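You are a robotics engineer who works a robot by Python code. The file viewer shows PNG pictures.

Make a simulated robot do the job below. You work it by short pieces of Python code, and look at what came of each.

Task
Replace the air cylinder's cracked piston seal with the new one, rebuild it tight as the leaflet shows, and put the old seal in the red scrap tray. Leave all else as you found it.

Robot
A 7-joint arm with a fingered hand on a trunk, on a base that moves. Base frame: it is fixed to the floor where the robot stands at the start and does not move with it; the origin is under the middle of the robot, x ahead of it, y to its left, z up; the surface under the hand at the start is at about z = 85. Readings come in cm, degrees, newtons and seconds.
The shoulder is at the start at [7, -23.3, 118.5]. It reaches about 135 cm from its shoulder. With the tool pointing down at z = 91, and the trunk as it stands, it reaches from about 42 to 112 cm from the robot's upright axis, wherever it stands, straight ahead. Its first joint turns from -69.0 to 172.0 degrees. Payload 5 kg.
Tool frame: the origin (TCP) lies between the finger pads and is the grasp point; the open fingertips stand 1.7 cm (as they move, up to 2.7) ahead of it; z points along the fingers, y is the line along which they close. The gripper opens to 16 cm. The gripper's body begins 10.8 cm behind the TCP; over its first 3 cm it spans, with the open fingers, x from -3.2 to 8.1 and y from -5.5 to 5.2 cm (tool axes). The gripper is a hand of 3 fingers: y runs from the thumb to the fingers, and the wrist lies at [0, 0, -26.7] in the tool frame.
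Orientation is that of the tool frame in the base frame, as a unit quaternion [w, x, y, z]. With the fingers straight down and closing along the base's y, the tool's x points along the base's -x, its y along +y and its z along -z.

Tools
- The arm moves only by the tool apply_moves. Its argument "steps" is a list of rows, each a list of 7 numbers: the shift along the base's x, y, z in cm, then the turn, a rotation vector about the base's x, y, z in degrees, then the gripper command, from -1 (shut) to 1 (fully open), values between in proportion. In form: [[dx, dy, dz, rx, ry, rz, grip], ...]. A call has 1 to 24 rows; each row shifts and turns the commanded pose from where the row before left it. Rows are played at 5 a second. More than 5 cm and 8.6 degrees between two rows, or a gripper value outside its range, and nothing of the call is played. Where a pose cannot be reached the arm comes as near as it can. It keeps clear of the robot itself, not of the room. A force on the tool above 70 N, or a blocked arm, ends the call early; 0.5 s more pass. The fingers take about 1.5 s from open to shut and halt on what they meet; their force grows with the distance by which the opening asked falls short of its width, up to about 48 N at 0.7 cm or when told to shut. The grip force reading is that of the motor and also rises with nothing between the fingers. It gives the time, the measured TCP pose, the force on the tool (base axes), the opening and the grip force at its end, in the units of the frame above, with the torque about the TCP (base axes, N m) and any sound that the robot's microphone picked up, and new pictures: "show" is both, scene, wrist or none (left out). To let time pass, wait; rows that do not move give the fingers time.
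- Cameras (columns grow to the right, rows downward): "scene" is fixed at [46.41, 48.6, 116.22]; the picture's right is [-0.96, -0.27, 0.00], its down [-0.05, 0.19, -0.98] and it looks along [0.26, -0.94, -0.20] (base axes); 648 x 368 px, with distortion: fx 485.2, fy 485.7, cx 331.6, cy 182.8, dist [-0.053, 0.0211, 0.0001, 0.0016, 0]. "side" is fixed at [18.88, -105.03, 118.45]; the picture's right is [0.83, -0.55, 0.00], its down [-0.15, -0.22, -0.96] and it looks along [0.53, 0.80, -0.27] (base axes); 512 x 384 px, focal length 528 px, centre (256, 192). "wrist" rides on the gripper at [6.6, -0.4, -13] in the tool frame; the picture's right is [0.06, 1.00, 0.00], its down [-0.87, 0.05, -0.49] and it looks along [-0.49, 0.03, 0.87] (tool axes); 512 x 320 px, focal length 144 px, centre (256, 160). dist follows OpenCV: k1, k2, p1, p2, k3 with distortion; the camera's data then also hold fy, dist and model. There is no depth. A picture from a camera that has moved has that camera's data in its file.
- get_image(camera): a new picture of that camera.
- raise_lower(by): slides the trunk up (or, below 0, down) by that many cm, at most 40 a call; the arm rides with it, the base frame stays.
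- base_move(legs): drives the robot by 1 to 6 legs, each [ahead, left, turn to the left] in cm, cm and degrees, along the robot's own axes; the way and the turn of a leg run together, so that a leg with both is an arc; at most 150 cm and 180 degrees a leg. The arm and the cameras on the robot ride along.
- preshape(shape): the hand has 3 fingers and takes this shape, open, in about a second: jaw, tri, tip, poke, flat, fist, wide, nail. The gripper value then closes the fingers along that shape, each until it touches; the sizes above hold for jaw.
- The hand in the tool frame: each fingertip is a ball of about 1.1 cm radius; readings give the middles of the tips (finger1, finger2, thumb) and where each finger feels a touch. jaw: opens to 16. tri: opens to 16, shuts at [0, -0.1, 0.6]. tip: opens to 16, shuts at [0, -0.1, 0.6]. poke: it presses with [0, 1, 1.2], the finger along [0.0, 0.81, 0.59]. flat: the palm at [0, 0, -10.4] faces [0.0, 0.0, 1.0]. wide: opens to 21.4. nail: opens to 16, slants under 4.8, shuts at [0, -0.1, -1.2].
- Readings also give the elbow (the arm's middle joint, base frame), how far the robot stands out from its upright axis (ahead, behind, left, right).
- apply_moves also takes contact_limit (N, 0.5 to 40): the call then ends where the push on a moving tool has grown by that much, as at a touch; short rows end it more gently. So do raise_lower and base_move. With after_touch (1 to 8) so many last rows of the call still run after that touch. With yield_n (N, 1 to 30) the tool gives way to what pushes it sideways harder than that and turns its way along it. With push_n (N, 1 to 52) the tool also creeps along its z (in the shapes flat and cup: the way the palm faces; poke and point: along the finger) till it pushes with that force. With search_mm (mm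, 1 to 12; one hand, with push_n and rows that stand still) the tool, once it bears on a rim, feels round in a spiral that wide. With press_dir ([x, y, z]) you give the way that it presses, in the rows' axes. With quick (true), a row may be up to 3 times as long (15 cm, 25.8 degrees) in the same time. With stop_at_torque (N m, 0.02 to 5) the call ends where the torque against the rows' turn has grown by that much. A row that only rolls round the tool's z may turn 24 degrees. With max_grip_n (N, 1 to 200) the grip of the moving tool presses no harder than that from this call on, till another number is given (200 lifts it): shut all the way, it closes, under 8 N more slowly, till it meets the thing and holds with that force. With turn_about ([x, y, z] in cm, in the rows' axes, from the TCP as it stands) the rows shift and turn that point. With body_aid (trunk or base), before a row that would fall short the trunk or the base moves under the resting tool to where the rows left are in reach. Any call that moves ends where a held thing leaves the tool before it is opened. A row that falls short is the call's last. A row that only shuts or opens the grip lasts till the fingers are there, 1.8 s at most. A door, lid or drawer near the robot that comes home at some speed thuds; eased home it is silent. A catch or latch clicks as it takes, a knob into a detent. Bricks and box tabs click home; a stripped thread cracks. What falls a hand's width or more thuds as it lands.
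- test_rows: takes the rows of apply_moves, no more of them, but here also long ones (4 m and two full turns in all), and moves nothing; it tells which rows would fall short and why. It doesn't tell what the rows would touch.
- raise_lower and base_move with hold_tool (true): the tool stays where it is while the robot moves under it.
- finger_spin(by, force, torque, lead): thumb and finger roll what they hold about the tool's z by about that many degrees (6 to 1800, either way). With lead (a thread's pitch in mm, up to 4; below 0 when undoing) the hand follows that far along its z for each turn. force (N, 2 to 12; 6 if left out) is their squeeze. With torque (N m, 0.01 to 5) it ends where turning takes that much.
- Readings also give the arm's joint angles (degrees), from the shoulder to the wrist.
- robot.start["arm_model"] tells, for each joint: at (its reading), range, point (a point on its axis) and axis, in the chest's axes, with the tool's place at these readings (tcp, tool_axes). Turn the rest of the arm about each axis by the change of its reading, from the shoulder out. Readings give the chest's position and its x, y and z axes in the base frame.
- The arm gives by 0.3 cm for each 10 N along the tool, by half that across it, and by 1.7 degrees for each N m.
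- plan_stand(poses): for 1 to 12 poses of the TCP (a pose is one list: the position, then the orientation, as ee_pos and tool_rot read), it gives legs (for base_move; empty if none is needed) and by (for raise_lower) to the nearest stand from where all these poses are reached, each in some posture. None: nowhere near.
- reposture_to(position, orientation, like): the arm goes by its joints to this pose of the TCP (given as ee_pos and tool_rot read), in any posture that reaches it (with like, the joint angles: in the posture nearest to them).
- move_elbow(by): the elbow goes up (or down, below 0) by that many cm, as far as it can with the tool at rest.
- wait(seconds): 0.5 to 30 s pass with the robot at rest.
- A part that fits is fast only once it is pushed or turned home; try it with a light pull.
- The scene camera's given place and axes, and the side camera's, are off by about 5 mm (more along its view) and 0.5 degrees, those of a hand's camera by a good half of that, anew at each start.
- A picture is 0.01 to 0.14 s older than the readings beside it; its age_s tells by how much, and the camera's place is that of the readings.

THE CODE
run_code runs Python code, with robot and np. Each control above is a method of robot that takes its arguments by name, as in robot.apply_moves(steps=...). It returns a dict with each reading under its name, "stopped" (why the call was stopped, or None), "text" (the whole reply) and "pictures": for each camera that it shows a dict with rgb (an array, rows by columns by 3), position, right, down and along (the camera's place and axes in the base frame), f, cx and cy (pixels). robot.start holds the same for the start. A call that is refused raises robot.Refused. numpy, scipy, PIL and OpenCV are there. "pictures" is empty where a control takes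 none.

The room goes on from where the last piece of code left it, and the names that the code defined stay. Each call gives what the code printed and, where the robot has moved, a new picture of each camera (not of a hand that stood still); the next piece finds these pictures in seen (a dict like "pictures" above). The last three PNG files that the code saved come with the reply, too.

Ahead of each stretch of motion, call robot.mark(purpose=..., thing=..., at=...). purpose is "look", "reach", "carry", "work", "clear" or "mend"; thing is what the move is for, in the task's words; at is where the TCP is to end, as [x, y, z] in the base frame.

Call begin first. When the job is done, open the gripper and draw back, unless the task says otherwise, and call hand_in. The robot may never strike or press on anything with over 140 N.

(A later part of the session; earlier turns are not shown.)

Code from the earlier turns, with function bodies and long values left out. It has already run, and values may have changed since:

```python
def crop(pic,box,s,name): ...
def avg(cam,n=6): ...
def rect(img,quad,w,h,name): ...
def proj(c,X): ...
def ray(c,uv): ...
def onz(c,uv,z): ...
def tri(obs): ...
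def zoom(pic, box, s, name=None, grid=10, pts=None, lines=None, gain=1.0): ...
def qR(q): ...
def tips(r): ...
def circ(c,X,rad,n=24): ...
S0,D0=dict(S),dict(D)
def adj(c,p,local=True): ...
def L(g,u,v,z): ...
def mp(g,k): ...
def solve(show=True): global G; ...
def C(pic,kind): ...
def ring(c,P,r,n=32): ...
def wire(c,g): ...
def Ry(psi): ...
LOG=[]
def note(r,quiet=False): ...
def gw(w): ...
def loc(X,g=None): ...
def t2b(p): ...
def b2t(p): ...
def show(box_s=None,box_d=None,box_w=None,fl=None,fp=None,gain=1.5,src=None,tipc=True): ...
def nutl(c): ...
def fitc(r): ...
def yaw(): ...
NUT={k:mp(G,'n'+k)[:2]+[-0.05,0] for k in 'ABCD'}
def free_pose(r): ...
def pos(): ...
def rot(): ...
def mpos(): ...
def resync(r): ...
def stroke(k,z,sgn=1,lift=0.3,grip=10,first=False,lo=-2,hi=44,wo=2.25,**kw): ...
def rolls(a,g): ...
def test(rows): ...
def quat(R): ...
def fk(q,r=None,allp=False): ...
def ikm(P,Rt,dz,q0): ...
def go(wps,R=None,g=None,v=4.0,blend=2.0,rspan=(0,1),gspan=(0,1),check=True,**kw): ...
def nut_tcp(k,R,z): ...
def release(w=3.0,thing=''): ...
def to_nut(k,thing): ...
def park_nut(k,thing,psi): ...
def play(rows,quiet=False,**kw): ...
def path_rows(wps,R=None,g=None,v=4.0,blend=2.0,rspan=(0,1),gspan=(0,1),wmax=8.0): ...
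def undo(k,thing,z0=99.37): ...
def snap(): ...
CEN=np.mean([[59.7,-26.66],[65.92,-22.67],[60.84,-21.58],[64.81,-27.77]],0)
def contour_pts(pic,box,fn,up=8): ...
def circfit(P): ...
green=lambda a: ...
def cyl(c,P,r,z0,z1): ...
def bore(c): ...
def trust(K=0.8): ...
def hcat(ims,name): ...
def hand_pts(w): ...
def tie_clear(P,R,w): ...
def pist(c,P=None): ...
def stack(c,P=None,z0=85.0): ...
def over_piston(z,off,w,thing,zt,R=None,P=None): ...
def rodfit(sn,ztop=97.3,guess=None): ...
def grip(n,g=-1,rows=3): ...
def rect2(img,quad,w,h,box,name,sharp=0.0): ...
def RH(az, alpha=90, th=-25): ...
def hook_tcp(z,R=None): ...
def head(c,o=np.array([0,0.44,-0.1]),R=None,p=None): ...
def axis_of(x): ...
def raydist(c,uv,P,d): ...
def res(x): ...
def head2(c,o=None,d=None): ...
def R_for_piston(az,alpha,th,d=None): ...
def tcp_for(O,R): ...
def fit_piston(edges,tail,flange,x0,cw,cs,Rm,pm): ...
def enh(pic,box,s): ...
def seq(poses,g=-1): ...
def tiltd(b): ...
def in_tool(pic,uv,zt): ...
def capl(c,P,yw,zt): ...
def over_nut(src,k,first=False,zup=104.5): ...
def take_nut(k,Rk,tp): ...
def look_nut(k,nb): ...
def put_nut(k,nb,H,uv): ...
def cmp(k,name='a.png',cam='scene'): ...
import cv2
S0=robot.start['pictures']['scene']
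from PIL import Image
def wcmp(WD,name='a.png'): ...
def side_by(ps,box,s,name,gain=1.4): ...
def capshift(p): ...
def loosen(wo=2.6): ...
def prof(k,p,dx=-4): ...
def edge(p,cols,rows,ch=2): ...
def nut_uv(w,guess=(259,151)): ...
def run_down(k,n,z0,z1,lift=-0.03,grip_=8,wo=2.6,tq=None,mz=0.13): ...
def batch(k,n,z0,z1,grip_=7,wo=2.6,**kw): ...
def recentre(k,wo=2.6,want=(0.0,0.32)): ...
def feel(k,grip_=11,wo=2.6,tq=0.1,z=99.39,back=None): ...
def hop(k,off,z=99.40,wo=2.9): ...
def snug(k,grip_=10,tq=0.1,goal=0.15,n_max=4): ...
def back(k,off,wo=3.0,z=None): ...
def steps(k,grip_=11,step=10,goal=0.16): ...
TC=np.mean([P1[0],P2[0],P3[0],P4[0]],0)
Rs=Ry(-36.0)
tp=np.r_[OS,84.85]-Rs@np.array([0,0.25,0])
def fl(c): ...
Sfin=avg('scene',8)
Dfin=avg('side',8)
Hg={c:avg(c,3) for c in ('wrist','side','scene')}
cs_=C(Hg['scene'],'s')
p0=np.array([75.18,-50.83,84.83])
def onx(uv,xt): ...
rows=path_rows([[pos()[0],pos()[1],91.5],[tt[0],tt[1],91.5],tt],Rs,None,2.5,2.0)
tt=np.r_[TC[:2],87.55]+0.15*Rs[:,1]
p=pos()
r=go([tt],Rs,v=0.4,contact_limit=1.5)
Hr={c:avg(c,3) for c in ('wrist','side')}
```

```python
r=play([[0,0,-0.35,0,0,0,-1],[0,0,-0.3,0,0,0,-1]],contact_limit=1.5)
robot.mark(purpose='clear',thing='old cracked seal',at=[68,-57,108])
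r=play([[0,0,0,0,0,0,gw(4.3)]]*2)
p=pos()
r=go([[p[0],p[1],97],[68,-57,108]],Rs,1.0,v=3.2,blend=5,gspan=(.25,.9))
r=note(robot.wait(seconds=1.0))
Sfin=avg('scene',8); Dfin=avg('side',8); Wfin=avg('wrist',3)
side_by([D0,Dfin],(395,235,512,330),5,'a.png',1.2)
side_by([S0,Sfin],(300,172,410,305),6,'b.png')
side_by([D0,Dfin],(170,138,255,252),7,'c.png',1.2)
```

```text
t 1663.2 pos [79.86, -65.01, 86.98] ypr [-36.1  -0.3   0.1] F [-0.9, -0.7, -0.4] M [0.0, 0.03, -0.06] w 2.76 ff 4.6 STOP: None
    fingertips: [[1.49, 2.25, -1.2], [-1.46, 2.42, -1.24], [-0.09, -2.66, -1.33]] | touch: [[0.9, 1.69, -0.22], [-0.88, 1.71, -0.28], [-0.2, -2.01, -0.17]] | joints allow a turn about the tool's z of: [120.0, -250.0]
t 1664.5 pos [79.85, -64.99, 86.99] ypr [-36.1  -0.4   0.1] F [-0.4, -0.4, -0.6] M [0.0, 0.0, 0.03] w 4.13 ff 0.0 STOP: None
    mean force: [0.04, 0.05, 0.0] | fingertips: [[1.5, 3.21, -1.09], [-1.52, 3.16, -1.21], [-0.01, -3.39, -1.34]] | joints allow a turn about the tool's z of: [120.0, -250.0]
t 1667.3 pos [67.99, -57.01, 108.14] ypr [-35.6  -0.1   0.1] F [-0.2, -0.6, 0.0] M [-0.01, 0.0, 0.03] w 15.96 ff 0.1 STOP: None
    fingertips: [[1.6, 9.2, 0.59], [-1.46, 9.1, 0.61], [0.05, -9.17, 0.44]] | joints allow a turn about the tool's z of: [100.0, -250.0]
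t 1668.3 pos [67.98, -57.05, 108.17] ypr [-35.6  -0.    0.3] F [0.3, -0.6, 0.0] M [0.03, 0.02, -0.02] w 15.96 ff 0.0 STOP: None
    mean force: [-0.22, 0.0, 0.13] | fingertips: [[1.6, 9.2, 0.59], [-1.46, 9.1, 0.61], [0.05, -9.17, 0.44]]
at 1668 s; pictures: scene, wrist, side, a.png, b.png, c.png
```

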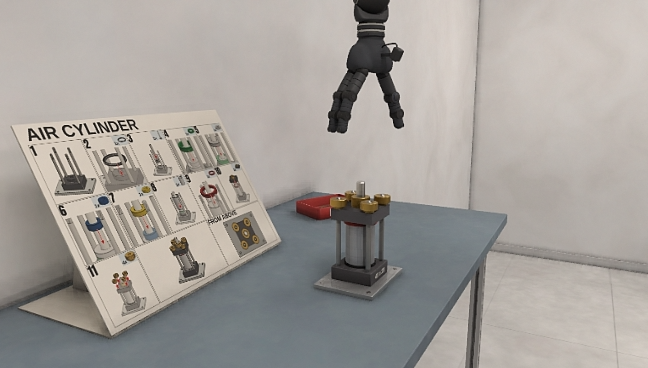

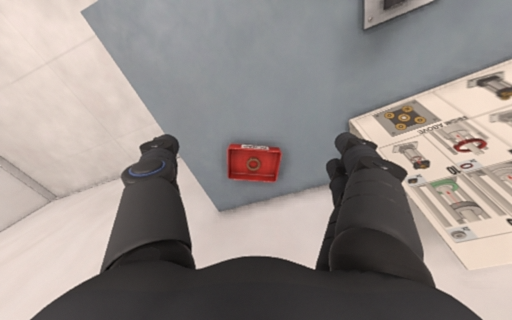

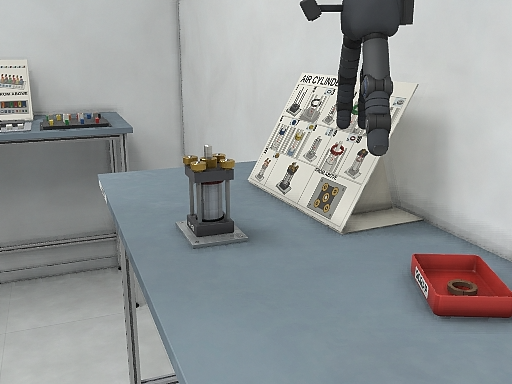

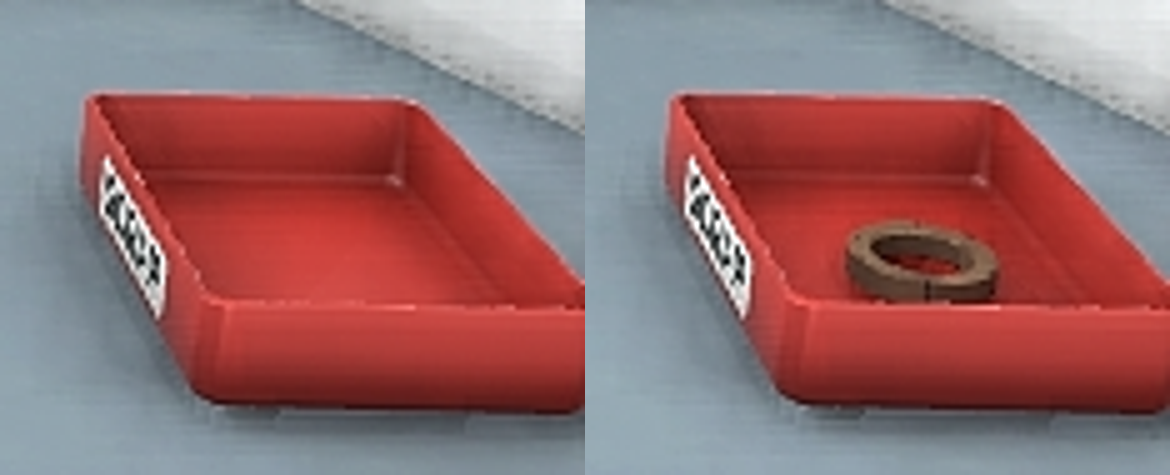

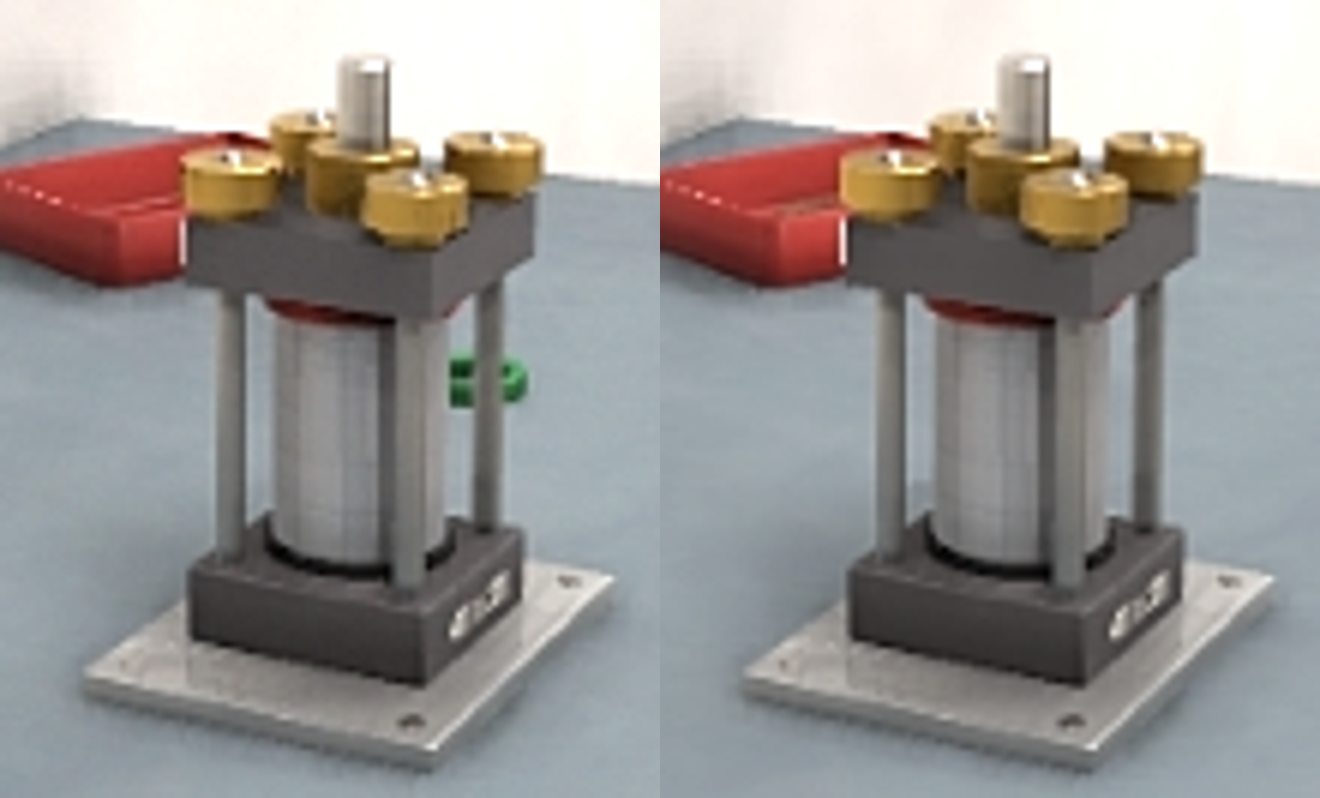

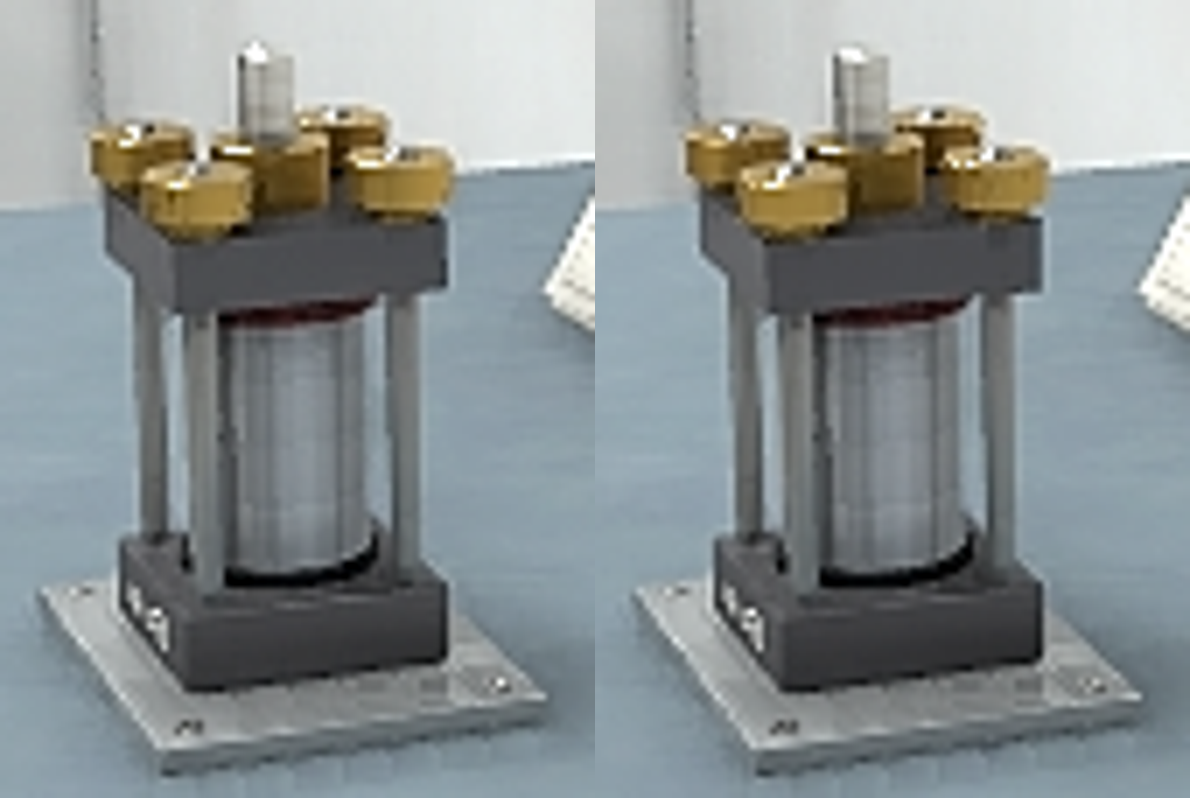

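```python
def dz(p0,p1,kind,X,hw=7,up=5,dn=7):
    c=C(p0,kind); u=proj(c,X)[0].round().astype(int); s=np.linalg.norm(proj(c,X+[0,0,1])[0]-proj(c,X)[0])
    a=p0['rgb'].astype(np.float32); b=p1['rgb'].astype(np.float32); b=b*(a[150:330,150:420].mean()/b[150:330,150:420].mean())
    best=[]
    for dy in np.arange(-1.5,1.51,0.05):
        w=cv2.warpAffine(b,np.float32([[1,0,0],[0,1,-dy]]),b.shape[1::-1],flags=cv2.INTER_CUBIC)
        e=cv2.GaussianBlur(w-a,(0,0),0.7)[u[1]-up:u[1]+dn,u[0]-hw:u[0]+hw]
        best.append((np.minimum(np.abs(e-np.median(e,(0,1))),25).mean(),dy))
    return -min(best)[1]/s*10
for k in 'ABCD':
    X=np.r_[NUT[k][:2],98.5]; print(k,'height vs start, mm: scene %.2f side %.2f'%(dz(S0,Sfin,'s',X),dz(D0,Dfin,'d',X)))
X=np.r_[CEN[:2],101.0]; print('rod',round(dz(S0,Sfin,'s',X,5),2),round(dz(D0,Dfin,'d',X,5),2))
d1=np.clip(np.abs(Sfin['rgb'].astype(float)-S0['rgb'].astype(float))*4,0,255).astype(np.uint8); Image.fromarray(d1).save('a.png')
d2=np.clip(np.abs(Dfin['rgb'].astype(float)-D0['rgb'].astype(float))*4,0,255).astype(np.uint8); Image.fromarray(d2).save('b.png')
print([ (l['time'],x) for l in LOG for x in l['text'].split('\n') if 'heard' in x])
print('max force',max(np.linalg.norm(l['force']) for l in LOG))
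```

```text
A height vs start, mm: scene -0.08 side -0.09
B height vs start, mm: scene 0.08 side -0.00
C height vs start, mm: scene -0.08 side -0.00
D height vs start, mm: scene -0.00 side -0.00
rod -0.0 -0.0
[(692.2, 'heard: pop'), (789.1, 'heard: snap')]
max force 23.011518854695357
at 1668 s; pictures: a.png, b.png
```

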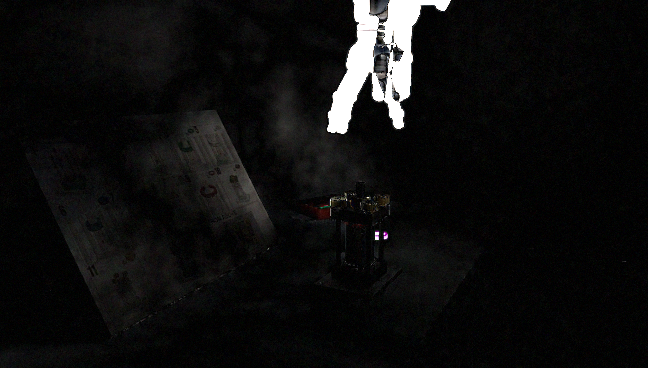

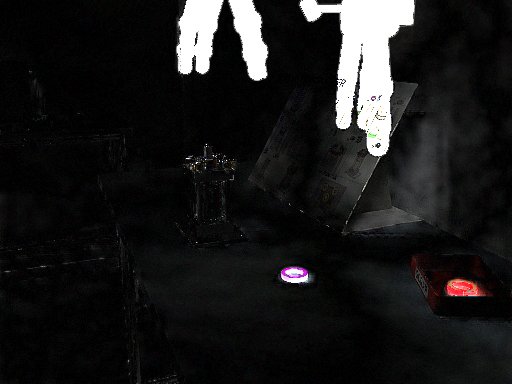

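Request:
hand_in()

```text
Handed in.
```

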